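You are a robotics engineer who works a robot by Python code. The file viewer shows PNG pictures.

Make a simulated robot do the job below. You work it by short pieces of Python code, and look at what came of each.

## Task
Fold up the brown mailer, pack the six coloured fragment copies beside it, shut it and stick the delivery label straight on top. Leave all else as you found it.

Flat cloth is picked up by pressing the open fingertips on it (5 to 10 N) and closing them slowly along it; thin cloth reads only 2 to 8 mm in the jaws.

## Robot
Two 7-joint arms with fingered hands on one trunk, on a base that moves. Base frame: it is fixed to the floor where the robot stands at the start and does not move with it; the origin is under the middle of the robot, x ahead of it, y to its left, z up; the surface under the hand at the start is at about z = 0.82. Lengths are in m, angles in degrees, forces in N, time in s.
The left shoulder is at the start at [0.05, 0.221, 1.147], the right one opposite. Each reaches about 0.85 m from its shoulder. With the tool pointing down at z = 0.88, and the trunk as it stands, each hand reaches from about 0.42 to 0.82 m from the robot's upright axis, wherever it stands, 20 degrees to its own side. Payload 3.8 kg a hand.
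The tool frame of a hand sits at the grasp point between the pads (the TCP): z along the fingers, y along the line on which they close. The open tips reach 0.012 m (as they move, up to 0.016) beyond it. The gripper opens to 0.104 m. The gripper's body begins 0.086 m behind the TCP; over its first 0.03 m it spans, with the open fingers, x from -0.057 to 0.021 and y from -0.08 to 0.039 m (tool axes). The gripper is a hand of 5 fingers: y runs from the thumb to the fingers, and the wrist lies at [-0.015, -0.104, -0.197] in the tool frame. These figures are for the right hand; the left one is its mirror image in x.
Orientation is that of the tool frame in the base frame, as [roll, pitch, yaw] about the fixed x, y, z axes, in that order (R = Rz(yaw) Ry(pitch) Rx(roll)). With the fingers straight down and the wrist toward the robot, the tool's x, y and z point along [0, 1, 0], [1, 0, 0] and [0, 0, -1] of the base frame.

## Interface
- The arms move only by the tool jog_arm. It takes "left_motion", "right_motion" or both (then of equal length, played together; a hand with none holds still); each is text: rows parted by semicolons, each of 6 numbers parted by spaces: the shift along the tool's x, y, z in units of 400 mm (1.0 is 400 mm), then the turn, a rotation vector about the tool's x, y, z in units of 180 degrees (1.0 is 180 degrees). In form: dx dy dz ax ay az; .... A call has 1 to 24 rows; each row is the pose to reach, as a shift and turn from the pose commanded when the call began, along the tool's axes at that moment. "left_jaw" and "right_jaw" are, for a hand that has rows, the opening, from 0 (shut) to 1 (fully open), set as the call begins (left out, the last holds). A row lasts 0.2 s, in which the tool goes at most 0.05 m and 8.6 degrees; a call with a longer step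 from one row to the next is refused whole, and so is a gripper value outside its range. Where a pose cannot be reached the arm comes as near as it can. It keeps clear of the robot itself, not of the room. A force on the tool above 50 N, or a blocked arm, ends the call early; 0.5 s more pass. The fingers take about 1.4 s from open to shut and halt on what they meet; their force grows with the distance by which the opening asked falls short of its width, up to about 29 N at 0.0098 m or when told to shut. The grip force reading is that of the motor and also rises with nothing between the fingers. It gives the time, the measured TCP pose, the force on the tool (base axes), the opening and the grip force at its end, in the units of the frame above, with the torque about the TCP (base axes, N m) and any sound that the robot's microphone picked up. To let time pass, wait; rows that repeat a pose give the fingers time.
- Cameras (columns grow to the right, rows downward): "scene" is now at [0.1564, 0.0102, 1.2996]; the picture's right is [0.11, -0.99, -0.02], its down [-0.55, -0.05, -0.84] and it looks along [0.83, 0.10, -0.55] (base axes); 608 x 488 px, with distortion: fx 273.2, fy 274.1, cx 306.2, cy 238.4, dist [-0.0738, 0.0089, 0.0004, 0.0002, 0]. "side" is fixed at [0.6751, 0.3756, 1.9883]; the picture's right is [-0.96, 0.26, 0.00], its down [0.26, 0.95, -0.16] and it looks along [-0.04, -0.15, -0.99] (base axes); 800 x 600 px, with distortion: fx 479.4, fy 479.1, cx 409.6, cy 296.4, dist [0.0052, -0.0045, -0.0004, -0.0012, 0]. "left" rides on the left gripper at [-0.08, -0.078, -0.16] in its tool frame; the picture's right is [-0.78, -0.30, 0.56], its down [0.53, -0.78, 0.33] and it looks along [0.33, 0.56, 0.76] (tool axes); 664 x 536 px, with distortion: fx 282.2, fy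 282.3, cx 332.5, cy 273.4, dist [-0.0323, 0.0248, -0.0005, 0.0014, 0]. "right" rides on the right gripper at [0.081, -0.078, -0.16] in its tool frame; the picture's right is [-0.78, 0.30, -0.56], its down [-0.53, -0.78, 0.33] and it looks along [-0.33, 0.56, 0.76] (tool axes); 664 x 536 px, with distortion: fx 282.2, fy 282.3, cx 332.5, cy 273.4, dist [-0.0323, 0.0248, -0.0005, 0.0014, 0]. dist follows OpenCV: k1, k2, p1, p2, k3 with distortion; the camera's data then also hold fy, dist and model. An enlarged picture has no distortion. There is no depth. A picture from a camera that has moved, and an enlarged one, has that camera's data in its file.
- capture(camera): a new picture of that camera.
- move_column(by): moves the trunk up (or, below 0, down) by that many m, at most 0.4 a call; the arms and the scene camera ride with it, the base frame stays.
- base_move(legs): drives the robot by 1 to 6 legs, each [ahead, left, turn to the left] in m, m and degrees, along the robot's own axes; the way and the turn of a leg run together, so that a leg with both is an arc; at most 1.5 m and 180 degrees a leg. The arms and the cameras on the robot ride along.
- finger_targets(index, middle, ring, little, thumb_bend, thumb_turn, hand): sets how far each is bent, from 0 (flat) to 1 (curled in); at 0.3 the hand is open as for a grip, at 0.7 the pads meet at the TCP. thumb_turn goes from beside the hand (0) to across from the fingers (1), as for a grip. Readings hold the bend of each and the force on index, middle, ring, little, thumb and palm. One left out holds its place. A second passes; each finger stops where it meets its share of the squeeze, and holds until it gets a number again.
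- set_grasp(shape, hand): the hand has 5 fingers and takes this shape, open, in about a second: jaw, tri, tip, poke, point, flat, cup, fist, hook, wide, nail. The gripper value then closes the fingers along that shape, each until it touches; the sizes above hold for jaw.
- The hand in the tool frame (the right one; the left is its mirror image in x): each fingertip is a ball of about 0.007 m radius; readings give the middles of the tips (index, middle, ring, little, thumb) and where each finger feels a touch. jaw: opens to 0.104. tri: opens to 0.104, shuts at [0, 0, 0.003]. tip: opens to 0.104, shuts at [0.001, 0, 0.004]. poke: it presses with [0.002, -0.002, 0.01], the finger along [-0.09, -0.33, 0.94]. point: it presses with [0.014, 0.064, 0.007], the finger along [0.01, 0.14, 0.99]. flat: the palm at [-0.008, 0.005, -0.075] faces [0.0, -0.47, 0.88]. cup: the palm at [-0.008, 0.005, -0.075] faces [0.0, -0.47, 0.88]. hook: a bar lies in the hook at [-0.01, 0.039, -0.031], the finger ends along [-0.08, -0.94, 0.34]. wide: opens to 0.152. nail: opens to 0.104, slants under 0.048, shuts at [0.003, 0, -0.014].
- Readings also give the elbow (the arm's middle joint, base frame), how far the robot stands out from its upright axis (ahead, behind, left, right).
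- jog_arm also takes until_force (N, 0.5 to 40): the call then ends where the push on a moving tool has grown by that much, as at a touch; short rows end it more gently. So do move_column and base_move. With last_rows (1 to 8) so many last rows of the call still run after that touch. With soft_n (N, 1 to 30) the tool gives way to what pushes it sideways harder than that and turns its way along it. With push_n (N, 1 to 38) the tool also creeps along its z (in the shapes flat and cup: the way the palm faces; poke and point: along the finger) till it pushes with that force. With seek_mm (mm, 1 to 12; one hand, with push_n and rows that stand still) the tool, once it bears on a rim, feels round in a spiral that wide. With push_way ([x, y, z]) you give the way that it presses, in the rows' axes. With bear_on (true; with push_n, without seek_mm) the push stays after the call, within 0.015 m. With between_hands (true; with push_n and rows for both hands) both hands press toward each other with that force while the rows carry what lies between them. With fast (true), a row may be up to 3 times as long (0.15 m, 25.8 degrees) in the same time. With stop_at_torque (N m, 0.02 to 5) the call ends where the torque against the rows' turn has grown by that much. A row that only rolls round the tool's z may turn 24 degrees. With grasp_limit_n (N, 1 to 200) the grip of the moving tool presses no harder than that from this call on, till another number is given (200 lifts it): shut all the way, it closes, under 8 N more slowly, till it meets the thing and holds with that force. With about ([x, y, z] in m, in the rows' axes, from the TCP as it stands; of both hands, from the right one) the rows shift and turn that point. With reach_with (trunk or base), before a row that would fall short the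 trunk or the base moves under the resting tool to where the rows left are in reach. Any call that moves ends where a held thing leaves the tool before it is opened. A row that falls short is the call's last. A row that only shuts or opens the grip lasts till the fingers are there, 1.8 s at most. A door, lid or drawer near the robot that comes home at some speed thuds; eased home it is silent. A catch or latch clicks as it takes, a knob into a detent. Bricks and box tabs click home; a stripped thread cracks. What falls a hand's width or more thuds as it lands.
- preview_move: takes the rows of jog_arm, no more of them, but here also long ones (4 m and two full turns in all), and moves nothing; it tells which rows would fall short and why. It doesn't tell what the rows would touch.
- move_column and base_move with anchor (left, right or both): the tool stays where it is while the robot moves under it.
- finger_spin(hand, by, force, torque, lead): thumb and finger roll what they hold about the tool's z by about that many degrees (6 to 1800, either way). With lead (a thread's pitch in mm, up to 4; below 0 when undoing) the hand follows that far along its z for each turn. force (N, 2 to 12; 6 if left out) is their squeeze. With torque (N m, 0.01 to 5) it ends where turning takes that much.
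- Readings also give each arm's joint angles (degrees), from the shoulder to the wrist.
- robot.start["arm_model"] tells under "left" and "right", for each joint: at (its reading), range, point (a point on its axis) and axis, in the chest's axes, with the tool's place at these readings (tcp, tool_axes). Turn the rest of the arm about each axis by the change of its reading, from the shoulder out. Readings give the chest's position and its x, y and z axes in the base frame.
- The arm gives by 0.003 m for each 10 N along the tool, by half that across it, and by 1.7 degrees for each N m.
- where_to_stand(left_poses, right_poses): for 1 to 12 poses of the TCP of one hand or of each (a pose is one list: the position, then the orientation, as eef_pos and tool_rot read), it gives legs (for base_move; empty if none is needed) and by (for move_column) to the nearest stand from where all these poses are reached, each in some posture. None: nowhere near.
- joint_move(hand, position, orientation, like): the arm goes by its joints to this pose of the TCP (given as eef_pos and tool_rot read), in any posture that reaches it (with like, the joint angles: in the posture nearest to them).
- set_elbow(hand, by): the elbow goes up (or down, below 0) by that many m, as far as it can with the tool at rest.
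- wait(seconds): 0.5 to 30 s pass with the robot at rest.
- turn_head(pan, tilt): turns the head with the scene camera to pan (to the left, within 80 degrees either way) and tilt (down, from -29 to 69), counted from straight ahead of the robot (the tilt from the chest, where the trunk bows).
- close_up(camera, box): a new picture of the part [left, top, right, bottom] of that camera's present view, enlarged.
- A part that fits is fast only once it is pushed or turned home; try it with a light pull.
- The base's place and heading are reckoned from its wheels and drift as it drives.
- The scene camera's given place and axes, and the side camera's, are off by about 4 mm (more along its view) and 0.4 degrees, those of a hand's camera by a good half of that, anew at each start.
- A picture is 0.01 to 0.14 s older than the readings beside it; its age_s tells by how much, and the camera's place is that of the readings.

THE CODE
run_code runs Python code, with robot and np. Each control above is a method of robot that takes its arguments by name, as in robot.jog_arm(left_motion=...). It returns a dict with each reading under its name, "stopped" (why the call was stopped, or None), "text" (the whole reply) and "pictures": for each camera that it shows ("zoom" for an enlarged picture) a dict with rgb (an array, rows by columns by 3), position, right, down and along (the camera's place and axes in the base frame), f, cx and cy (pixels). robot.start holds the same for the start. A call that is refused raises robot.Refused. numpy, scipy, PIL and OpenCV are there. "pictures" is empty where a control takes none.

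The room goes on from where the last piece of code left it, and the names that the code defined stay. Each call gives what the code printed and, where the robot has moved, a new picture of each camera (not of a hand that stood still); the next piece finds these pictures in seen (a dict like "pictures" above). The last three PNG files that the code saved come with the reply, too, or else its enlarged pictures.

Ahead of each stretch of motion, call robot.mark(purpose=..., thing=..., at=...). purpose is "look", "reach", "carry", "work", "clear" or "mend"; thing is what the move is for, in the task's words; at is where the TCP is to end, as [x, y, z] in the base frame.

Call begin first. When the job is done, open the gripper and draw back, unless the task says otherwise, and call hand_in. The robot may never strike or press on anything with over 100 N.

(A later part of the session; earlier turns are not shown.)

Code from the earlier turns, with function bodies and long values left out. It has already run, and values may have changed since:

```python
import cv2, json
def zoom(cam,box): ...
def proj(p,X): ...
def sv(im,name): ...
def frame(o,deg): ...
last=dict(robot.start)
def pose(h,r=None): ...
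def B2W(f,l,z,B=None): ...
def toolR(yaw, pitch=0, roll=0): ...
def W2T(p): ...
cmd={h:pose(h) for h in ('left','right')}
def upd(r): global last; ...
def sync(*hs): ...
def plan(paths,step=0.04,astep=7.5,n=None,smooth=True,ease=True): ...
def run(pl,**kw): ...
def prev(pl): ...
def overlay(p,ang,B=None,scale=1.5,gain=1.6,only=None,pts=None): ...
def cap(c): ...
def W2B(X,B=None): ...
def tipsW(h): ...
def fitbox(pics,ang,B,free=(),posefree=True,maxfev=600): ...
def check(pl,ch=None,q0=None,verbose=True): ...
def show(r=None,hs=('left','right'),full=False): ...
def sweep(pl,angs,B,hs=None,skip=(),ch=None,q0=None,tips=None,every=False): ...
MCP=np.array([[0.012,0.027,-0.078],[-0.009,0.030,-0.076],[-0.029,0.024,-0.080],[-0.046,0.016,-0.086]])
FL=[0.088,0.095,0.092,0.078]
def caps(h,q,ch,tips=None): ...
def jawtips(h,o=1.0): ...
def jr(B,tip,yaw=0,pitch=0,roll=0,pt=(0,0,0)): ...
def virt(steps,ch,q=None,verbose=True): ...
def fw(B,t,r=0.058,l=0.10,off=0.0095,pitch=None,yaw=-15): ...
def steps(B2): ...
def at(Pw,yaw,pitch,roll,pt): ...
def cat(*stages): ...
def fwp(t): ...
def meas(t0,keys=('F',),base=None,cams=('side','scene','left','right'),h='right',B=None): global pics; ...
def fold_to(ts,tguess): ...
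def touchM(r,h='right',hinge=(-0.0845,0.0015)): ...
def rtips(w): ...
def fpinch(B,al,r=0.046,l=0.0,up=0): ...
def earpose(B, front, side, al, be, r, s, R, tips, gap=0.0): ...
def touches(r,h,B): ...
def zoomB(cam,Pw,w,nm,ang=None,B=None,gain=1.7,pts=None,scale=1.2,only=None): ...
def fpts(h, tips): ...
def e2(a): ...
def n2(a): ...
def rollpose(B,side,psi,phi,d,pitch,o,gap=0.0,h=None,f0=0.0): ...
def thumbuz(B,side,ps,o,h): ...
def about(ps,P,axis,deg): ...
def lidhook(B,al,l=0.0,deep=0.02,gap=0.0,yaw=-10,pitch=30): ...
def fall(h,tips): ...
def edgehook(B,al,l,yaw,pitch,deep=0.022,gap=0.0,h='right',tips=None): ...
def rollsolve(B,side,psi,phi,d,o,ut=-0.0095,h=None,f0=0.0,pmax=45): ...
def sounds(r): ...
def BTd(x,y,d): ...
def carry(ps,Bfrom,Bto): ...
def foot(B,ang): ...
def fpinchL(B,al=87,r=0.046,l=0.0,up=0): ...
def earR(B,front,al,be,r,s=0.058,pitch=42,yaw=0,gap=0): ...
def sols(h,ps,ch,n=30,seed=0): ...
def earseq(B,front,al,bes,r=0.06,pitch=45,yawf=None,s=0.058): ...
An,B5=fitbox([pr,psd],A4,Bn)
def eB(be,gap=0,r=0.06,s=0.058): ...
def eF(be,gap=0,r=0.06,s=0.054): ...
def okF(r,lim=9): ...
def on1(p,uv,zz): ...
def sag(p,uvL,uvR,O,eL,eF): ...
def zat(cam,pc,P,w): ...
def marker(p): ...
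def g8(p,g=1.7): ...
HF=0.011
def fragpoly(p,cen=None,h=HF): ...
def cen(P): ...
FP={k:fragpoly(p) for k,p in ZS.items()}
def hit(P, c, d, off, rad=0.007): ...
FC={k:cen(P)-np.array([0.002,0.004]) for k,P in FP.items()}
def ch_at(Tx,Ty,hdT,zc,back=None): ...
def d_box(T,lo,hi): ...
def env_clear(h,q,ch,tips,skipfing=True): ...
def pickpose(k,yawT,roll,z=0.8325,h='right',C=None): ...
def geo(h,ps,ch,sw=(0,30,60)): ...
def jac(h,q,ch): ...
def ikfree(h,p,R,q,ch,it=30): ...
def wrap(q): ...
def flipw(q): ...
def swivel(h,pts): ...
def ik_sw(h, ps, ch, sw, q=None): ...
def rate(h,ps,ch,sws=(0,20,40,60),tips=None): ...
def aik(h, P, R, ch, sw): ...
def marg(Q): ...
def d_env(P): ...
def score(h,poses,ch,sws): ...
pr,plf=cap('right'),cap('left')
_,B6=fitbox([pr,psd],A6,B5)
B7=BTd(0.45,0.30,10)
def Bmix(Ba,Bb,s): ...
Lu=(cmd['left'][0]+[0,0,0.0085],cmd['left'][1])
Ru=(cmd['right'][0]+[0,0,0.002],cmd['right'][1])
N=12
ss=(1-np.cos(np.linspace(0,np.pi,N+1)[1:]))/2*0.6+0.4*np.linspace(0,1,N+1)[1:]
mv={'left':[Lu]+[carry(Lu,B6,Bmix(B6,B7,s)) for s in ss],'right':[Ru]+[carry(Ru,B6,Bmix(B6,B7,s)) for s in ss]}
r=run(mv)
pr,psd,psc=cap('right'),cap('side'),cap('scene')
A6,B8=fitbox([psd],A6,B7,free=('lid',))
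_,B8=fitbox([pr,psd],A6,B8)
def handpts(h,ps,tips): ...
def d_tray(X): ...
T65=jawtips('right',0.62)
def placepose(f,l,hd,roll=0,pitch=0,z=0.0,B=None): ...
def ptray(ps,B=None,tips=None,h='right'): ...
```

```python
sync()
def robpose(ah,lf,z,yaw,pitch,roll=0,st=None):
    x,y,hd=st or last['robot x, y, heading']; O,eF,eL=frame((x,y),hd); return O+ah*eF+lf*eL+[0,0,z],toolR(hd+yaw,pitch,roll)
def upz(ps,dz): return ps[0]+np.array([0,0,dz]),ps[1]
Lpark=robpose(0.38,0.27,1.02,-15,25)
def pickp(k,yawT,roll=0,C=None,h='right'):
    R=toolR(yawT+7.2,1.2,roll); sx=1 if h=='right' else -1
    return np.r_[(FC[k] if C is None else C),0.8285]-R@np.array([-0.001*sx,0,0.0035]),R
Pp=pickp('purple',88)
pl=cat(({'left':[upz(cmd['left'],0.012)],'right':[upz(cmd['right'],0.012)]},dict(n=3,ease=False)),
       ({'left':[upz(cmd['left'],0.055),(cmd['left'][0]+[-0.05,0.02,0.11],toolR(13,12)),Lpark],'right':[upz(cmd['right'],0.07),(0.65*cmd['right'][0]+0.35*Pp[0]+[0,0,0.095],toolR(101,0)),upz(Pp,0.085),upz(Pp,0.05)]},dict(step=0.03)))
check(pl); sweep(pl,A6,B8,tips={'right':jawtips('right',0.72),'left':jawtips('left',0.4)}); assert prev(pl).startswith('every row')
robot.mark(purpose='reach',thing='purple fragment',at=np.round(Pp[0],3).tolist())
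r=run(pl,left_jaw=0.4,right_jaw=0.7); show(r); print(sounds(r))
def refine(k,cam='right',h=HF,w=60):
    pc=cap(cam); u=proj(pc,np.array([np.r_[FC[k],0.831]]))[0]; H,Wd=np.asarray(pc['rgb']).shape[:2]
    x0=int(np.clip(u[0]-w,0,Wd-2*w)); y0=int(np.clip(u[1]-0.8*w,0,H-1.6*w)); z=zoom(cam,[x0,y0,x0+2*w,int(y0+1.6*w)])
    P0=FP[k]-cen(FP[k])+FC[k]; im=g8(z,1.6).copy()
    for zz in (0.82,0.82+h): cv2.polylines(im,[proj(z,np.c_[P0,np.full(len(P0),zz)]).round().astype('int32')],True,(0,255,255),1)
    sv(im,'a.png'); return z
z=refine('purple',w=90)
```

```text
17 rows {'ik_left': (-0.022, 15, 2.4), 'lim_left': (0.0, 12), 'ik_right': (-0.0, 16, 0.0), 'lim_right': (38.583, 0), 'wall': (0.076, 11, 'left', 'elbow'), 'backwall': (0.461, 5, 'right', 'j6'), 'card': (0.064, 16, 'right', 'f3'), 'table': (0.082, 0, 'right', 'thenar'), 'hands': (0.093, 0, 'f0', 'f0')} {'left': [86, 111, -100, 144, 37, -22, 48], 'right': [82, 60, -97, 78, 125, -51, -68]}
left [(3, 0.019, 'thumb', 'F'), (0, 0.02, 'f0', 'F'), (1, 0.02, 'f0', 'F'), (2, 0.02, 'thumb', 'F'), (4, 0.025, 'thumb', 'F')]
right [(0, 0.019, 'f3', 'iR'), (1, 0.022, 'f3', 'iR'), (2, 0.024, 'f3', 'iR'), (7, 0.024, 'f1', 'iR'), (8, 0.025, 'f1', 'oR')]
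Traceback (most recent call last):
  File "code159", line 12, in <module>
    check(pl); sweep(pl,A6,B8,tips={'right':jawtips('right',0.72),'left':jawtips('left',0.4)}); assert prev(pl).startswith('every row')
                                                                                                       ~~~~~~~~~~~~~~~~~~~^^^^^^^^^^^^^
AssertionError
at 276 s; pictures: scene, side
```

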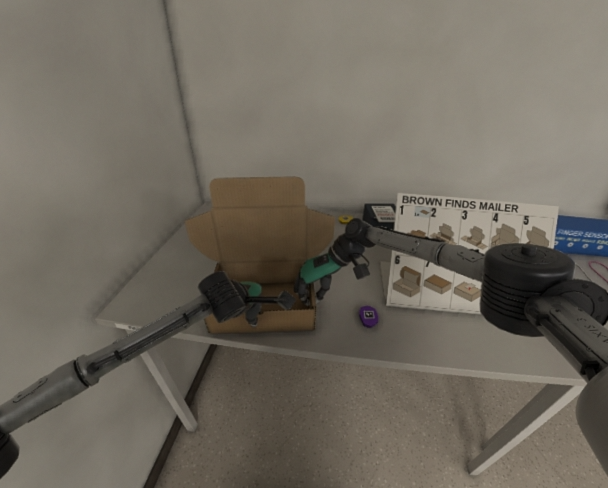

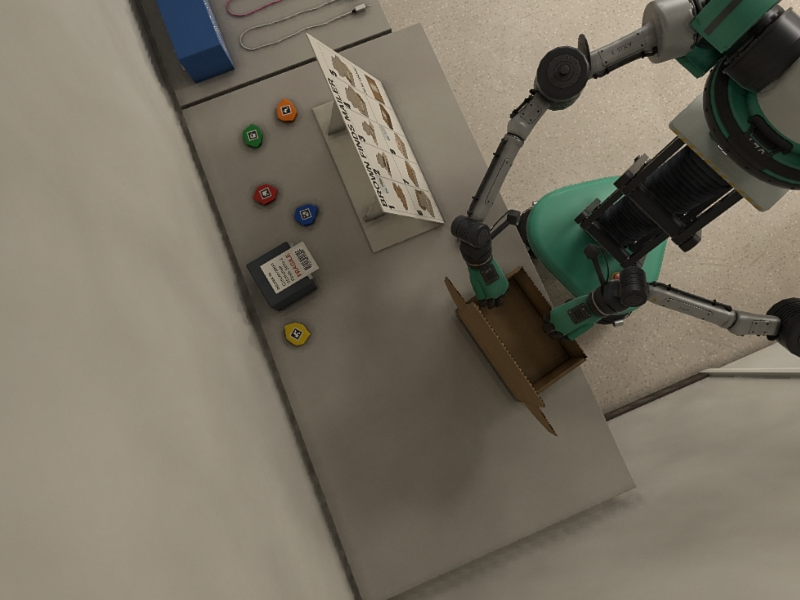

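```python
Lpark=robpose(0.48,0.24,0.94,-15,38)
pl=cat(({'left':[upz(cmd['left'],0.012)],'right':[upz(cmd['right'],0.012)]},dict(n=3,ease=False)),
       ({'left':[upz(cmd['left'],0.052),(cmd['left'][0]+[-0.06,0.03,0.075],toolR(13,16)),Lpark],'right':[upz(cmd['right'],0.07),(0.65*cmd['right'][0]+0.35*Pp[0]+[0,0,0.095],toolR(101,0)),upz(Pp,0.085),upz(Pp,0.05)]},dict(step=0.03)))
check(pl); sweep(pl,A6,B8,tips={'right':jawtips('right',0.72),'left':jawtips('left',0.4)}); assert prev(pl).startswith('every row')
robot.mark(purpose='reach',thing='purple fragment',at=np.round(Pp[0],3).tolist())
r=run(pl,left_jaw=0.4,right_jaw=0.7); show(r); print(sounds(r))
def refine(k,cam='right',h=HF,w=60):
    pc=cap(cam); u=proj(pc,np.array([np.r_[FC[k],0.831]]))[0]; H,Wd=np.asarray(pc['rgb']).shape[:2]
    x0=int(np.clip(u[0]-w,0,Wd-2*w)); y0=int(np.clip(u[1]-0.8*w,0,H-1.6*w)); z=zoom(cam,[x0,y0,x0+2*w,int(y0+1.6*w)])
    P0=FP[k]-cen(FP[k])+FC[k]; im=g8(z,1.6).copy()
    for zz in (0.82,0.82+h): cv2.polylines(im,[proj(z,np.c_[P0,np.full(len(P0),zz)]).round().astype('int32')],True,(0,255,255),1)
    sv(im,'a.png'); return z
z=refine('purple',w=90)
```

```text
15 rows {'ik_left': (-0.0, 14, 0.0), 'lim_left': (12.829, 11), 'ik_right': (-0.0, 14, 0.0), 'lim_right': (38.583, 0), 'wall': (0.078, 13, 'left', 'elbow'), 'backwall': (0.461, 5, 'right', 'j6'), 'card': (0.064, 14, 'right', 'f3'), 'table': (0.082, 0, 'right', 'thenar'), 'hands': (0.093, 0, 'f0', 'f0')} {'left': [29, 83, -60, 127, -37, -32, 110], 'right': [82, 60, -97, 78, 125, -51, -68]}
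left [(3, 0.019, 'thumb', 'F'), (0, 0.02, 'f0', 'F'), (1, 0.02, 'f0', 'F'), (2, 0.02, 'thumb', 'F'), (4, 0.023, 'thumb', 'F')]
right [(0, 0.019, 'f3', 'iR'), (1, 0.022, 'f3', 'iR'), (2, 0.024, 'f3', 'iR'), (7, 0.025, 'f1', 'iR'), (6, 0.026, 'f1', 'iR')]
t 279.5 stopped: None {}
  left [0.1565, 0.522, 0.9404] [142.1, 0.0, 102.3] F [-0.1, 0.4, 0.2] w 0.0421 ff [0.1, 0.1, 0.1, 0.0, 0.1, 0.0] q [27, 83, -59, 128, -36, -32, 109] elbT [-0.257, 0.616, 1.172]
  right [0.4369, 0.0791, 0.8817] [179.0, 0.0, -175.0] F [-0.2, -0.8, -0.1] w 0.073 ff [0.0, 0.0, 0.1, 0.0, 0.0, 0.0] q [83, 60, -99, 78, 126, -50, -69] elbT [0.194, -0.254, 1.185]
["left joints allow a turn about the tool's z of: [30.0, -140.0]", "right joints allow a turn about the tool's z of: [30.0, -110.0]"]
at 280 s; pictures: scene, right, left, side, a.png
```

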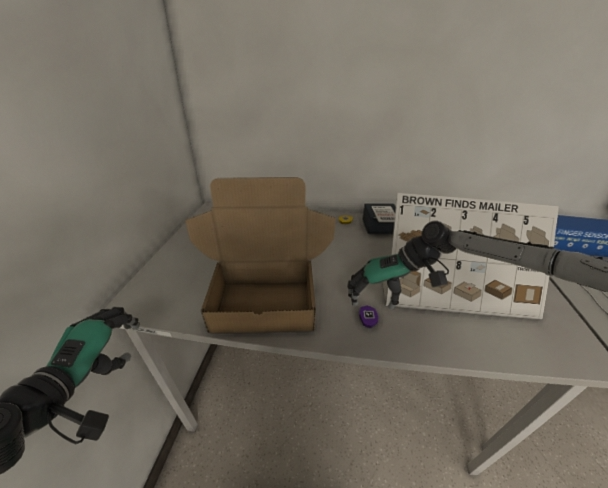

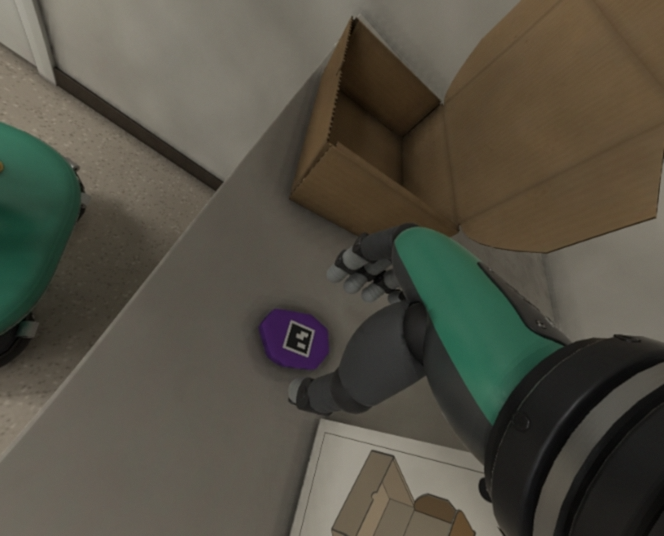

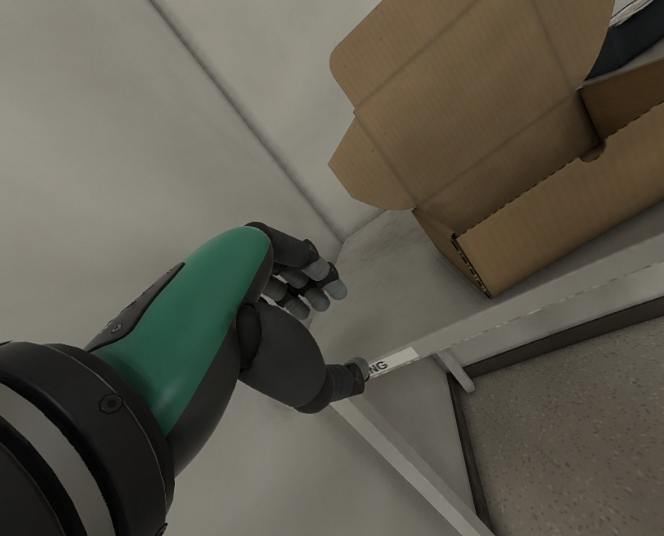

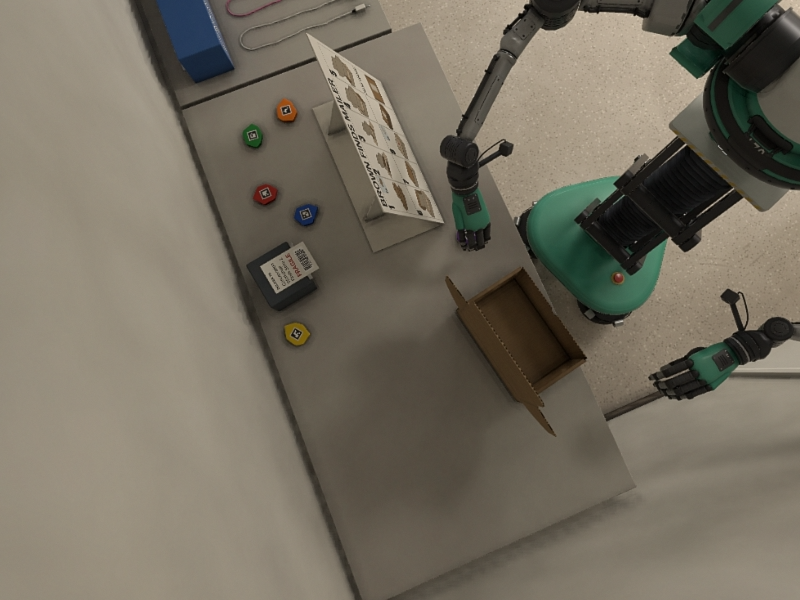

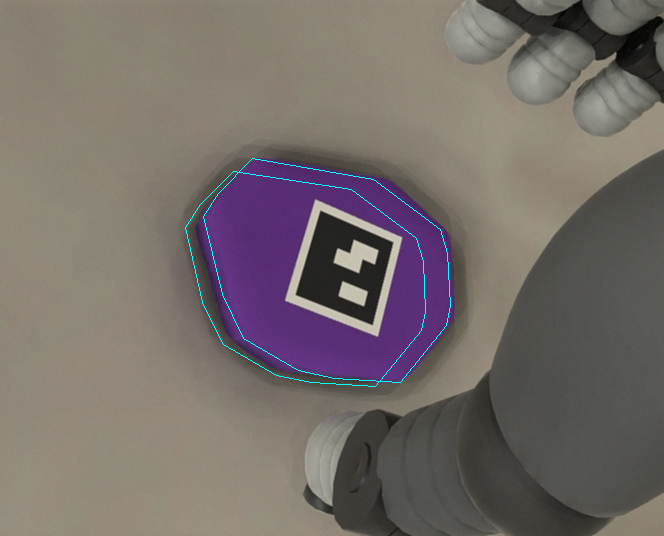

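```python
sync()
pl=plan({'right':[Pp]},step=0.016)
r=run(pl); show(r,hs=('right',)); print(np.round(tipsW('right'),4))
dz=0.8283-tipsW('right')[:2,2].min(); print('dz',dz)
r=run({'right':[upz(cmd['right'],float(np.clip(dz,-0.003,0.003)))]},right_jaw=0.0,grasp_limit_n=12); show(r,hs=('right',)); print(np.round(tipsW('right'),4)); touches(r,'right',((0,0),0)); print(sounds(r))
z=refine('purple',w=100)
```

```text
t 280.9 stopped: None {}
  right [0.4399, 0.0807, 0.8325] [179.0, 0.0, -175.0] F [0.3, 0.0, 2.9] w 0.073 ff [0.1, 0.0, 0.1, 0.1, 2.0, 0.0] q [76, 56, -97, 72, 128, -48, -74] elbT [0.2, -0.239, 1.161]
[[0.4301 0.1229 0.8297]
 [0.4466 0.1257 0.83  ]
 [0.4645 0.1269 0.8334]
 [0.4796 0.1304 0.847 ]
 [0.444  0.0358 0.8282]]
dz -0.0014474960624683009
t 281.5 stopped: None {}
  right [0.4407, 0.0794, 0.8311] [178.9, 0.1, -175.0] F [0.8, -1.3, 5.5] w 0.0629 ff [0.1, 0.0, 0.0, 0.1, 5.3, 0.0] q [76, 56, -97, 72, 128, -48, -74] elbT [0.204, -0.237, 1.158]
[[0.4319 0.1137 0.8279]
 [0.4486 0.1175 0.8285]
 [0.466  0.1188 0.8324]
 [0.4792 0.1165 0.8438]
 [0.4446 0.0363 0.8276]]
  touch right 4 [ 0.4417  0.0321 -0.0011] 5.3
["right joints allow a turn about the tool's z of: [30.0, -60.0]"]
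at 282 s; pictures: scene, right, side, a.png
```

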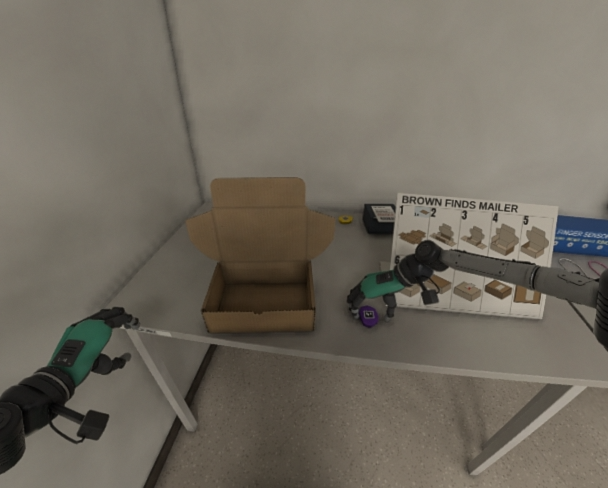

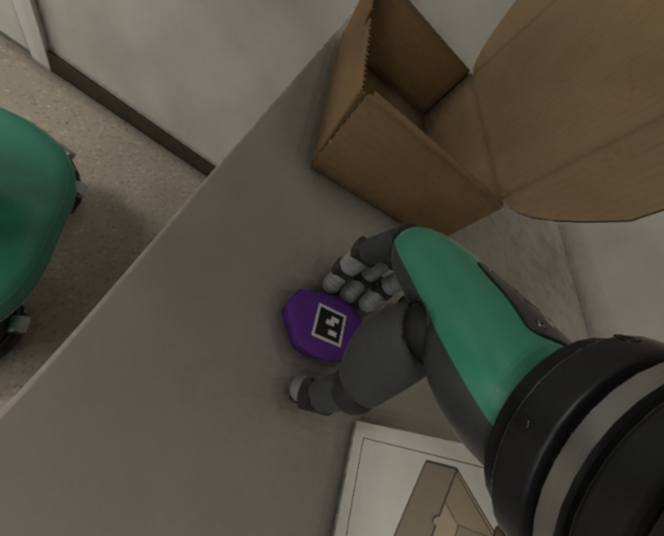

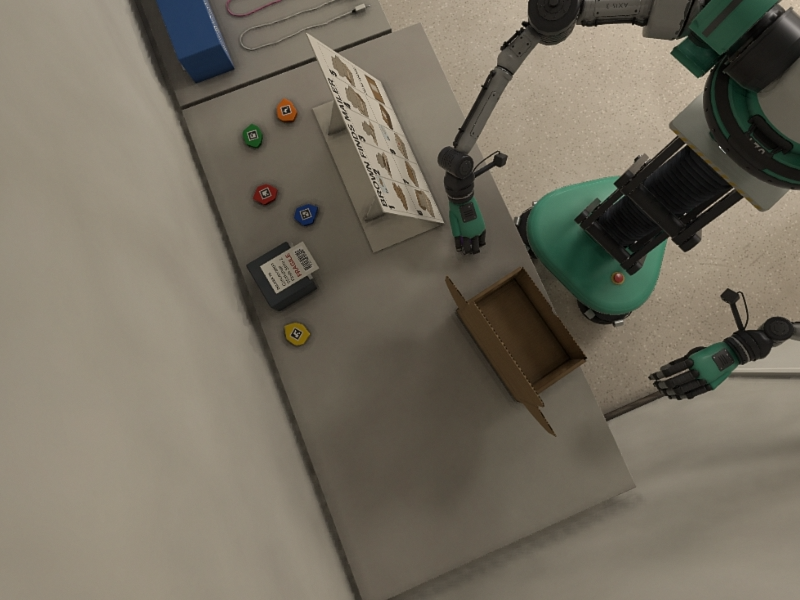

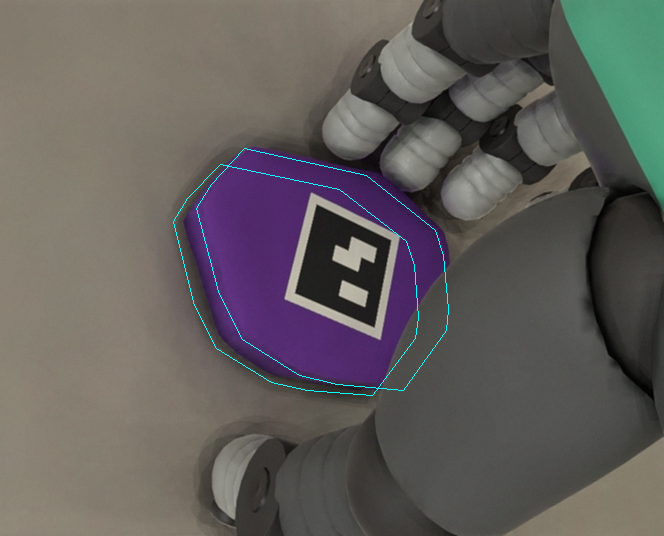

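```python
def pickp(k,yawT,roll=0,C=None,h='right'):
    R=toolR(yawT+7.2,-0.4,roll); sx=1 if h=='right' else -1
    return np.r_[(FC[k] if C is None else C),0.8297]-R@np.array([-0.001*sx,0,0.0035]),R
P2=(cmd['right'][0]+[0,0,0.0032],pickp('purple',88)[1])
r=run({'right':[P2]*6},right_jaw=0.0); show(r,hs=('right',)); print(np.round(tipsW('right'),4)); touches(r,'right',((0,0),0)); print(sounds(r))
z=refine('purple',w=100)
```

```text
t 283.7 stopped: None {}
  right [0.4386, 0.0811, 0.8328] [179.9, 0.3, -175.0] F [1.0, 0.5, 0.4] w 0.0375 ff [4.1, 2.9, 1.5, 0.0, 7.6, 0.1] q [77, 56, -98, 72, 126, -48, -73] elbT [0.197, -0.24, 1.165]
[[0.4313 0.1018 0.8287]
 [0.4491 0.1045 0.8282]
 [0.4652 0.1011 0.8334]
 [0.4789 0.1039 0.845 ]
 [0.4411 0.0464 0.83  ]]
  touch right 0 [0.434  0.096  0.0086] 4.1
  touch right 1 [0.4468 0.0988 0.0088] 2.9
  touch right 2 [0.4624 0.0966 0.0125] 1.5
  touch right 4 [0.4383 0.0514 0.0095] 7.6
["right joints allow a turn about the tool's z of: [30.0, -60.0]"]
at 284 s; pictures: scene, right, side, a.png
```

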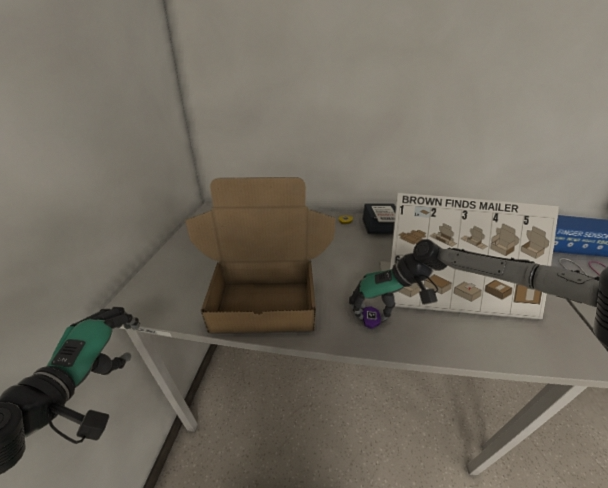

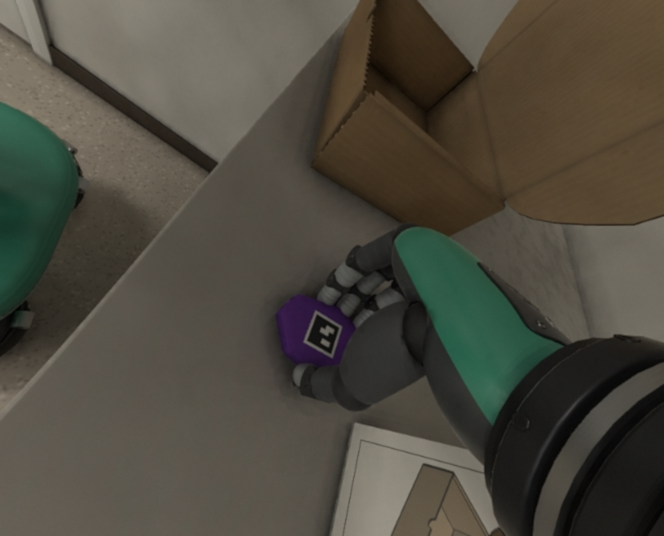

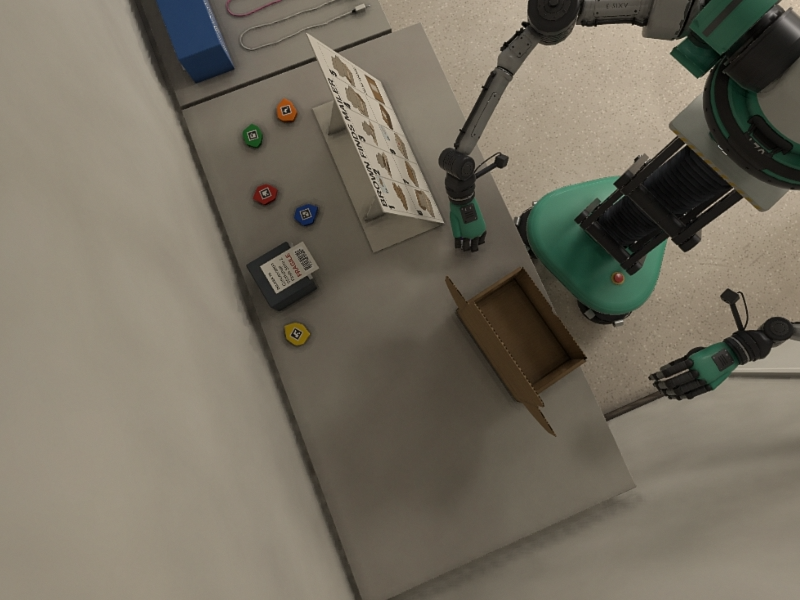

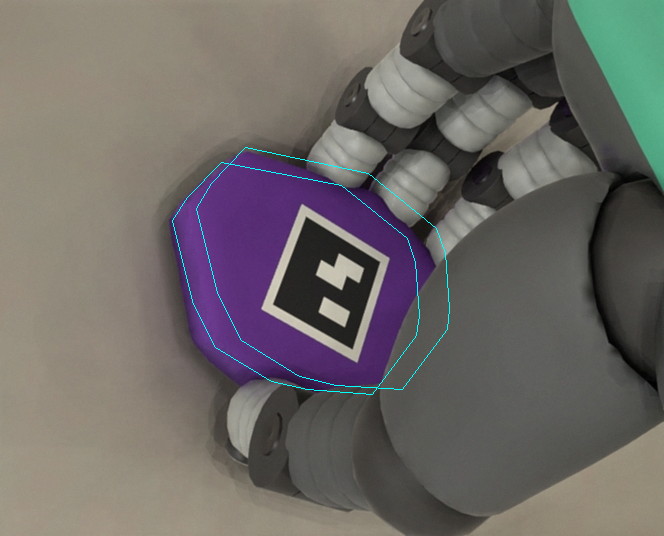

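```python
sync('right')
def held(h='right'):
    # grip centre in the tool frame
    t=np.array(last[h+'_fingertips']); return np.array([0.0,(t[:2,1].mean()+t[4,1])/2,0.0035])
def placep(f,l,hd,z,B=None,pt=None,roll=0,pitch=0):
    B=B or B8; R=toolR(B[1]+hd,pitch,roll); return B2W(f,l,0.0093+z,B)-R@(held() if pt is None else pt),R
PL=placep(-0.004,0.066,32,0.0028); print(ptray(PL))
pl=cat(({'right':[upz(cmd['right'],0.012)]},dict(n=2,ease=False)),({'right':[upz(cmd['right'],0.07),placep(-0.03,-0.17,62,0.115),placep(-0.018,-0.02,42,0.11),upz(PL,0.07),upz(PL,0.02)]},dict(step=0.035)))
check(pl); print([round(ptray(p)[0],3) for p in pl['right']]); assert prev(pl).startswith('every row')
robot.mark(purpose='carry',thing='purple fragment',at=np.round(PL[0],3).tolist())
r=run(pl); show(r,hs=('right',)); touches(r,'right',B8); print(sounds(r))
sv(overlay(cap('right'),A6,B8,gain=2.2,only=['base']),'a.png')
```

```text
(np.float64(0.009573676416122468), np.str_('f0'))
17 rows {'ik_right': (-0.0, 16, 0.0), 'lim_right': (26.248, 16), 'wall': (0.078, 16, 'left', 'elbow'), 'backwall': (0.497, 7, 'right', 'f3'), 'card': (0.047, 0, 'right', 'thumb'), 'table': (0.066, 0, 'right', 'thenar'), 'hands': (0.112, 16, 'f0', 'cam')} {'right': [89, 3, -117, 51, 78, -34, 42]}
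[np.float64(0.079), np.float64(0.079), np.float64(0.079), np.float64(0.083), np.float64(0.075), np.float64(0.055), np.float64(0.038), np.float64(0.034), np.float64(0.036), np.float64(0.033), np.float64(0.031), np.float64(0.028), np.float64(0.024), np.float64(0.018), np.float64(0.015), np.float64(0.011), np.float64(0.01)]
t 287.5 stopped: None {}
  right [0.3859, 0.4222, 0.8537] [-179.3, 0.0, 140.1] F [0.3, 0.0, -0.3] w 0.0374 ff [4.0, 2.8, 1.8, 0.1, 8.0, 0.0] q [90, 3, -118, 52, 80, -34, 41] elbT [0.225, 0.025, 1.182]
  touch right 0 [0.0095 0.0843 0.0296] 4.0
  touch right 1 [0.0186 0.0722 0.0302] 2.8
  touch right 2 [0.0229 0.0566 0.0319] 1.8
  touch right 4 [-0.0273  0.0559  0.0311] 8.0
["right joints allow a turn about the tool's z of: [50.0, -10.0]"]
at 288 s; pictures: scene, right, side, a.png
```

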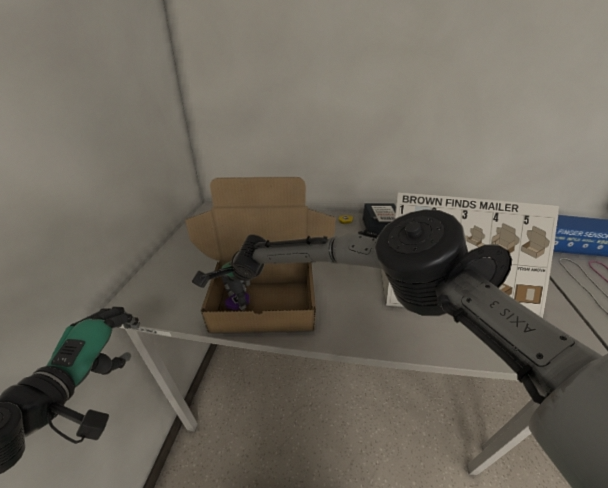

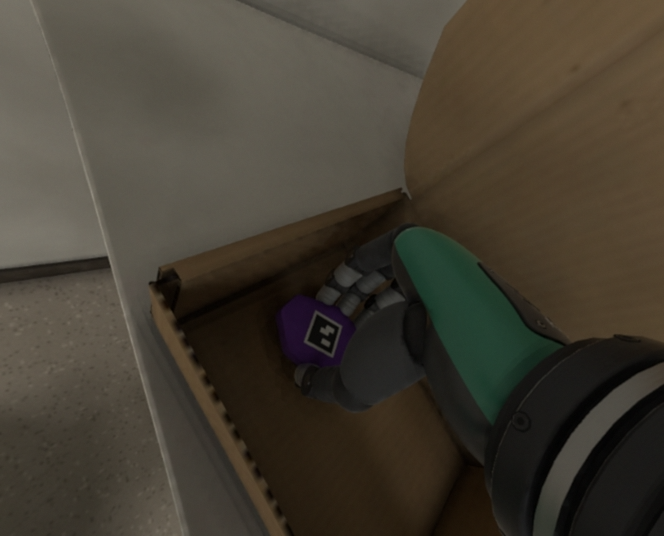

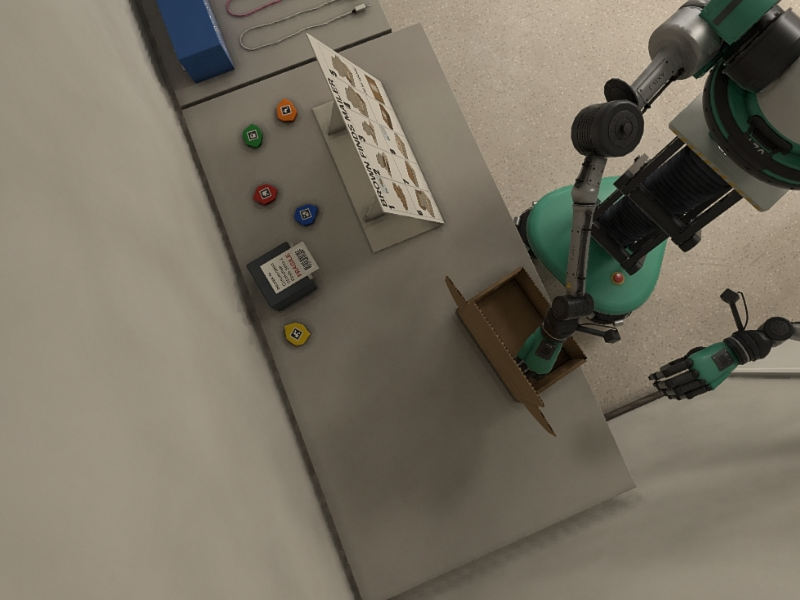

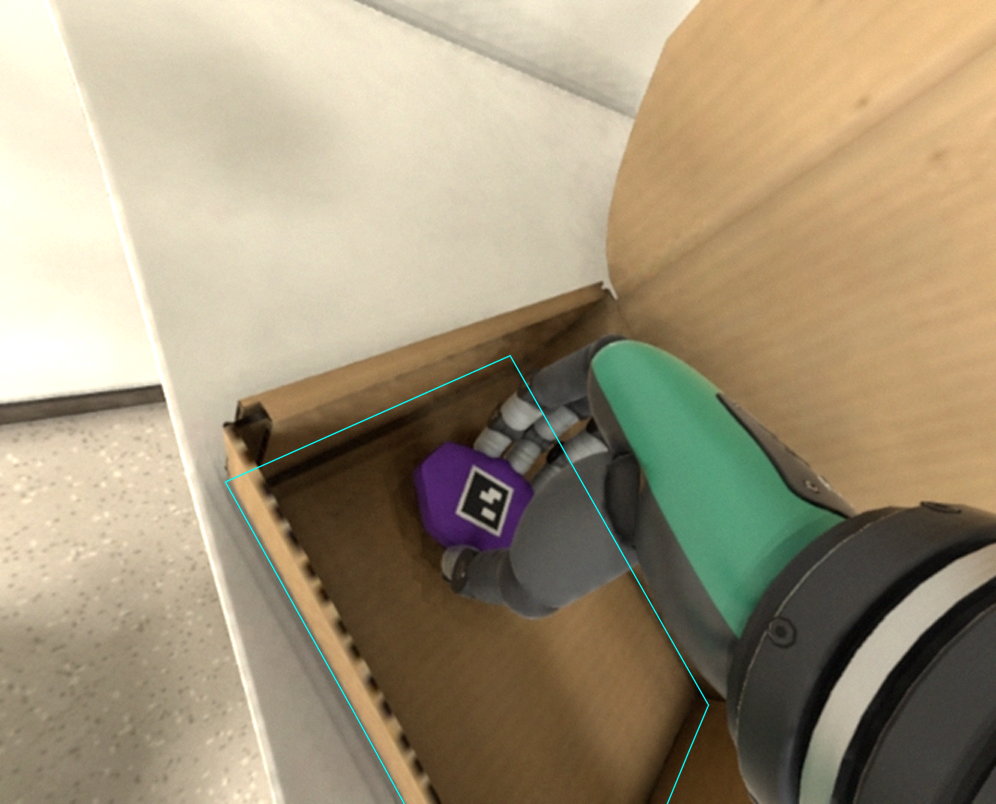

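```python
def table(k,ch_,yws=range(0,121,15),rolls=(0,-12),sws=(25,40,55,70)):
    for rl in rolls:
        s,cl,d,m,sw,Q=score('right',[pickp(k,y_,rl) for y_ in yws],ch_,sws)
        print('%-6s r%3d'%(k,rl),' | '.join('%d: '%y_+' '.join('%2.0f'%(1000*v) for v in s[i*len(sws):(i+1)*len(sws)]) for i,y_ in enumerate(yws)))
for st in ((0.13,-0.21,58,1.31),(0.125,-0.23,50,1.30),(0.135,-0.2,62,1.33)):
    ch_=ch_at(*st); print(st)
    for k in ('orange','green','red','blue'): table(k,ch_,yws=range(15,106,15))
    for l_ in (0,-0.066):
        for hd_ in (32,45):
            s,cl,d,m,sw,Q=score('right',[placep(-0.004,l_,hd_,0.003,pt=np.zeros(3))],ch_,(25,40,55,70,90)); print('  place',l_,hd_,d[0].round(3),m.round(),cl.round(3))
```

```text
(0.13, -0.21, 58, 1.31)
orange r  0 15: -107 -66 -39 -17 | 30: -97 -61 -35 -14 | 45: -88 -55 -30 -10 | 60: -76 -45 -23 -3 | 75: -58 -31 -11  6 | 90: -23 -8  7 21 | 105: 31 31 31 31
orange r-12 15: -125 -73 -41 -21 | 30: -111 -68 -40 -17 | 45: -100 -63 -37 -17 | 60: -91 -57 -33 -12 | 75: -81 -49 -26 -7 | 90: -66 -38 -17  1 | 105: -40 -19 -2 14
green  r  0 15: -148 -43 -8 14 | 30: -90 -21  3 21 | 45: 22 16 25 37 | 60: 23 23 23 23 | 75: -1 -1 -1 -1 | 90: -24 -24 -24 -24 | 105: -43 -43 -43 -43
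green  r-12 15: -226 -63 -12 -1 | 30: -170 -50 -11 10 | 45: -118 -34 -4 16 | 60: -44 -7 11 27 | 75: 35 35 35 35 | 90: 11 11 11 11 | 105: -13 -13 -13 -13
red    r  0 15: -52 -2 33 18 | 30: -45 19 37 23 | 45: -26 52 43 25 | 60:  4 39 39 29 | 75: 15 15 15 15 | 90: -9 -9 -9 -9 | 105: -32 -32 -32 -32
red    r-12 15: -49 -6 31 17 | 30: -53 -6 31 15 | 45: -51  6 32 18 | 60: -38 37 38 23 | 75: -12 51 41 25 | 90: 22 28 28 28 | 105:  3  3  3  3
blue   r  0 15: -61 -32 -1 -10 | 30: -64 -35  6 -3 | 45: -63 -31 18  5 | 60: -56 -17 29 13 | 75: -43  5 38 25 | 90: -25 27 48 31 | 105: -5 37 37 37
blue   r-12 15: -53 -22 -6 -15 | 30: -58 -29 -5 -15 | 45: -63 -34 -0 -10 | 60: -65 -34  9  0 | 75: -61 -25 23  6 | 90: -50 -6 31 16 | 105: -34 18 43 27
  place 0 32 0.601 [-13.   0.  13.  19.  21.] [0.239 0.226 0.209 0.193 0.177]
  place 0 45 0.591 [-12.   1.  14.  24.  27.] [0.224 0.21  0.194 0.174 0.156]
  place -0.066 32 0.546 [-11.   0.  13.  26.  38.] [0.209 0.199 0.179 0.148 0.116]
  place -0.066 45 0.537 [-11.   0.  13.  26.  42.] [0.187 0.181 0.162 0.139 0.104]
(0.125, -0.23, 50, 1.3)
orange r  0 15: -205 -102 -43 -10 | 30: -188 -91 -39 -8 | 45: -182 -81 -31 -2 | 60: -186 -68 -20  7 | 75: -223 -41  0 23 | 90: -45 35 37 48 | 105: 27 36 36 36
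orange r-12 15: -21 -128 -47 -21 | 30: -215 -107 -44 -11 | 45: -192 -94 -41 -17 | 60: -180 -84 -35 -5 | 75: -177 -73 -26  2 | 90: -189 -54 -11 14 | 105: 10 -10 17 34
green  r  0 15: -58 -39 29 27 | 30: -56 47 45 42 | 45: -17 49 49 49 | 60: 25 25 25 25 | 75:  1  1  1  1 | 90: -22 -22 -22 -22 | 105: -44 -44 -44 -44
green  r-12 15: -59 -44  9  3 | 30: -55 -53 20 16 | 45: -63 -7 37 35 | 60: -40 50 49 47 | 75:  8 38 38 38 | 90: 13 13 13 13 | 105: -12 -12 -12 -12
red    r  0 15: -35  3 29 16 | 30: -31 10 33 20 | 45: -20 23 36 20 | 60: -3 28 28 23 | 75:  4  4  4  4 | 90: -20 -20 -20 -20 | 105: -44 -44 -44 -44
red    r-12 15: -34  2 26 13 | 30: -36  1 26 13 | 45: -34  6 28 16 | 60: -27 16 34 18 | 75: -13 31 34 20 | 90:  8 17 17 17 | 105: -8 -8 -8 -8
blue   r  0 15: -44 -14 -4 -12 | 30: -45 -14  3 -4 | 45: -44 -11 15  2 | 60: -39 -3 23 10 | 75: -30  8 32 21 | 90: -18 20 37 23 | 105: -3 19 19 19
blue   r-12 15: -39 -10 -11 -18 | 30: -43 -13 -9 -17 | 45: -45 -14 -3 -11 | 60: -45 -13  6 -2 | 75: -42 -8 18  3 | 90: -35  2 26 13 | 105: -24 14 37 20
  place 0 32 0.639 [-20.  -5.  -3.  -2.  -1.] [0.233 0.233 0.233 0.233 0.233]
  place 0 45 0.63 [-19.  -5.  -1.   0.   1.] [0.216 0.216 0.216 0.216 0.216]
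  place -0.066 32 0.583 [-12.   1.  13.  19.  23.] [0.209 0.201 0.189 0.176 0.156]
  place -0.066 45 0.575 [-11.   1.  13.  24.  27.] [0.187 0.183 0.171 0.16  0.14 ]
(0.135, -0.2, 62, 1.33)
orange r  0 15: -76 -51 -31 -13 | 30: -69 -47 -28 -11 | 45: -60 -40 -23 -6 | 60: -47 -31 -15  0 | 75: -28 -16 -4 10 | 90:  2  5 13 24 | 105: 19 19 19 19
orange r-12 15: -86 -55 -33 -21 | 30: -78 -52 -32 -14 | 45: -71 -49 -30 -17 | 60: -63 -43 -25 -9 | 75: -53 -35 -19 -3 | 90: -37 -23 -9  5 | 105: -12 -5  5 17
green  r  0 15: -51 -22 -3 13 | 30: -20 -7  7 20 | 45: 26 21 26 33 | 60: 13 13 13 13 | 75: -10 -10 -10 -10 | 90: -32 -32 -32 -32 | 105: -51 -51 -51 -51
green  r-12 15: -89 -32 -7 -2 | 30: -63 -27 -6  7 | 45: -37 -16  0 16 | 60: -1  4 14 26 | 75: 26 26 26 26 | 90:  1  1  1  1 | 105: -22 -22 -22 -22
red    r  0 15: -43 49 36 21 | 30: -26 52 40 25 | 45: 11 57 47 30 | 60: 35 35 35 34 | 75: 12 12 12 12 | 90: -12 -12 -12 -12 | 105: -34 -34 -34 -34
red    r-12 15: -43 29 35 19 | 30: -46 47 33 18 | 45: -38 48 35 20 | 60: -9 52 40 27 | 75: 34 48 46 30 | 90: 24 24 24 24 | 105: -0 -0 -0 -0
blue   r  0 15: -62 -26  1 -10 | 30: -65 -28  8 -2 | 45: -64 -15 19  8 | 60: -53 19 32 15 | 75: -33 51 41 27 | 90: -9 60 53 36 | 105: 13 37 37 37
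blue   r-12 15: -52 -17 -4 -14 | 30: -58 -23 -3 -14 | 45: -64 -27  1 -9 | 60: -65 -24 10  1 | 75: -60  3 24  9 | 90: -44 43 34 19 | 105: -20 57 46 32
  place 0 32 0.591 [-13.  -0.  13.  25.  28.] [0.243 0.226 0.203 0.183 0.164]
  place 0 45 0.582 [-13.   0.  14.  27.  33.] [0.228 0.212 0.191 0.168 0.145]
  place -0.066 32 0.537 [-12.  -1.  12.  25.  43.] [0.209 0.201 0.177 0.148 0.113]
  place -0.066 45 0.529 [-12.  -1.  12.  26.  46.] [0.187 0.183 0.161 0.14  0.102]
at 288 s; pictures: none, as the robot has not moved
```

```python
opts=[(y_,r_) for y_ in range(0,121,10) for r_ in (-14,-7,0,5)]; sws=np.arange(30,115,12)
PP={k:[pickp(k,y_,r_) for y_,r_ in opts] for k in FC}; RES=[]
plc=[placep(-0.004,0.0,34,0.003,pt=np.zeros(3))]
for zc in (1.26,1.29,1.32,1.35):
    for hdT in (50,55,60,65,70):
        a_=np.radians(hdT); Tx=0.329-0.025-(np.interp(zc,[1.22,1.38],[0.14,0.115])*np.cos(a_)+0.125*np.sin(a_))
        for Ty in (-0.25,-0.225,-0.2,-0.175,-0.15):
            ch_=ch_at(Tx,Ty,hdT,zc); row={}
            for k in ('blue','red','green','orange'):
                s=score('right',PP[k],ch_,sws)[0].reshape(len(opts),-1); w3=np.minimum.reduce([s[:,:-2],s[:,1:-1],s[:,2:]]); i,j=np.unravel_index(w3.argmax(),w3.shape); row[k]=(round(float(w3[i,j]),3),)+opts[i]+(int(sws[j+1]),)
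            row['place']=(round(float(0.625-score('right',plc,ch_,(70,))[2][0]),3),)
            RES.append((min(v[0] for v in row.values()),zc,hdT,round(float(Tx),3),Ty,row))
for r_ in sorted(RES,key=lambda x:-x[0])[:10]: print(r_)
```

```text
(0.033, 1.32, 60, 0.134, -0.2, {'blue': (0.042, 100, 0, 54), 'red': (0.042, 70, -7, 42), 'green': (0.033, 50, 0, 66), 'orange': (0.04, 90, 0, 102), 'place': (0.035,)})
(0.031, 1.32, 55, 0.13, -0.175, {'blue': (0.035, 100, 0, 54), 'red': (0.036, 80, -14, 42), 'green': (0.031, 70, -14, 42), 'orange': (0.042, 90, -7, 102), 'place': (0.041,)})
(0.03, 1.29, 55, 0.128, -0.2, {'blue': (0.035, 120, -7, 54), 'red': (0.03, 80, -7, 54), 'green': (0.036, 80, -14, 42), 'orange': (0.044, 110, -7, 102), 'place': (0.036,)})
(0.03, 1.29, 60, 0.131, -0.225, {'blue': (0.04, 100, 5, 54), 'red': (0.038, 70, 0, 54), 'green': (0.035, 70, -7, 90), 'orange': (0.042, 110, 0, 102), 'place': (0.03,)})
(0.03, 1.32, 65, 0.138, -0.225, {'blue': (0.048, 100, 0, 54), 'red': (0.053, 70, -7, 42), 'green': (0.03, 50, 5, 78), 'orange': (0.035, 120, -7, 102), 'place': (0.03,)})
(0.029, 1.32, 60, 0.134, -0.175, {'blue': (0.04, 100, 0, 54), 'red': (0.044, 50, 0, 42), 'green': (0.029, 60, -7, 42), 'orange': (0.035, 70, 5, 102), 'place': (0.057,)})
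(0.028, 1.29, 55, 0.128, -0.175, {'blue': (0.035, 120, -7, 54), 'red': (0.028, 80, -7, 54), 'green': (0.034, 40, 5, 42), 'orange': (0.04, 90, 0, 102), 'place': (0.058,)})
(0.028, 1.29, 60, 0.131, -0.2, {'blue': (0.041, 100, 5, 54), 'red': (0.035, 70, 0, 54), 'green': (0.028, 40, 5, 90), 'orange': (0.037, 90, 5, 102), 'place': (0.053,)})
(0.028, 1.29, 65, 0.136, -0.225, {'blue': (0.047, 100, 5, 54), 'red': (0.041, 70, 0, 54), 'green': (0.028, 40, 5, 102), 'orange': (0.031, 100, 5, 102), 'place': (0.047,)})
(0.028, 1.35, 65, 0.14, -0.2, {'blue': (0.052, 80, 5, 42), 'red': (0.05, 60, -7, 42), 'green': (0.028, 60, -7, 42), 'orange': (0.034, 70, 5, 102), 'place': (0.033,)})
at 288 s; pictures: none, as the robot has not moved
```

```python
def setdown(zfloor,h='right',o=0.62):
    p,R=pose(h); tz=np.mean([ (p+R@np.array(t))[2] for i,t in enumerate(last[h+'_touch']) if t is not None and i in (0,1,4)])
    dz=0.82+zfloor+GH+0.0008-tz; print('down',round(dz,4)); off=held(h)[1]
    r=run(plan({h:[upz(cmd[h],dz)]},step=0.008,ease=False)); show(r,hs=(h,))
    ps=(cmd[h][0]+cmd[h][1][:,1]*off*0.7+[0,0,0.0015],cmd[h][1])
    r=run({h:[cmd[h],ps,ps]},**{h+'_jaw':o}); show(r,hs=(h,)); print(sounds(r)); return r
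GH=0.009
robot.mark(purpose='carry',thing='purple fragment',at=np.round(PL[0],3).tolist())
r=setdown(0.0025)
robot.mark(purpose='clear',thing='purple fragment',at=np.round(cmd['right'][0]+[0,0,0.1],3).tolist())
r=upd(robot.move_column(by=0.1)); sync(); show(r); print(r['chest position'],r['chest axes'],r['robot x, y, heading'],r['trunk travel left (down, up)'],r['stands out'])
psd=cap('side'); print(fitbox([psd],A6,B8)[1])
z=zoom('side',[500,60,800,340]); sv(g8(z,1.8),'a.png')
```

```text
down -0.018
t 288.6 stopped: None {}
  right [0.3888, 0.4213, 0.8367] [-179.4, 0.1, 140.1] F [-0.7, -0.8, 0.3] w 0.0374 ff [3.6, 2.9, 1.9, 0.1, 7.5, 0.0] q [87, 2, -118, 48, 79, -32, 40] elbT [0.223, 0.031, 1.17]
t 290.7 stopped: None {}
  right [0.384, 0.4171, 0.8375] [-179.3, 0.1, 140.1] F [0.4, -0.2, -0.5] w 0.067 ff [0.1, 0.0, 0.0, 0.1, 0.0, 0.1] q [88, 3, -119, 51, 78, -32, 42] elbT [0.224, 0.024, 1.174]
["right joints allow a turn about the tool's z of: [50.0, -10.0]"]
t 292.6 stopped: None {}
  left [0.1565, 0.5246, 1.0391] [142.2, 0.1, 102.3] F [0.7, -0.2, -0.9] w 0.0421 ff [0.0, 0.1, 0.0, 0.0, 0.0, 0.0] q [1, 74, -31, 124, -28, -27, 94] elbT [-0.282, 0.595, 1.228]
  right [0.3854, 0.419, 0.9359] [-179.6, 0.2, 140.0] F [-0.6, -0.6, -0.3] w 0.067 ff [0.1, 0.1, 0.1, 0.0, 0.1, 0.0] q [61, -1, -65, 41, 41, -48, 20] elbT [0.173, 0.029, 1.195]
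[-0.1831, 0.0816, 1.3242] [[0.8902, 0.4555, -0.0116], [-0.4555, 0.8902, -0.0002], [0.0102, 0.0055, 0.9999]] [-0.161, 0.0923, 27.1] [-0.394, 0.062] [0.708, 0.33, 0.574, 0.308]
(array([0.4097, 0.3593]), 17.71)
at 293 s; pictures: scene, right, left, side, a.png
```

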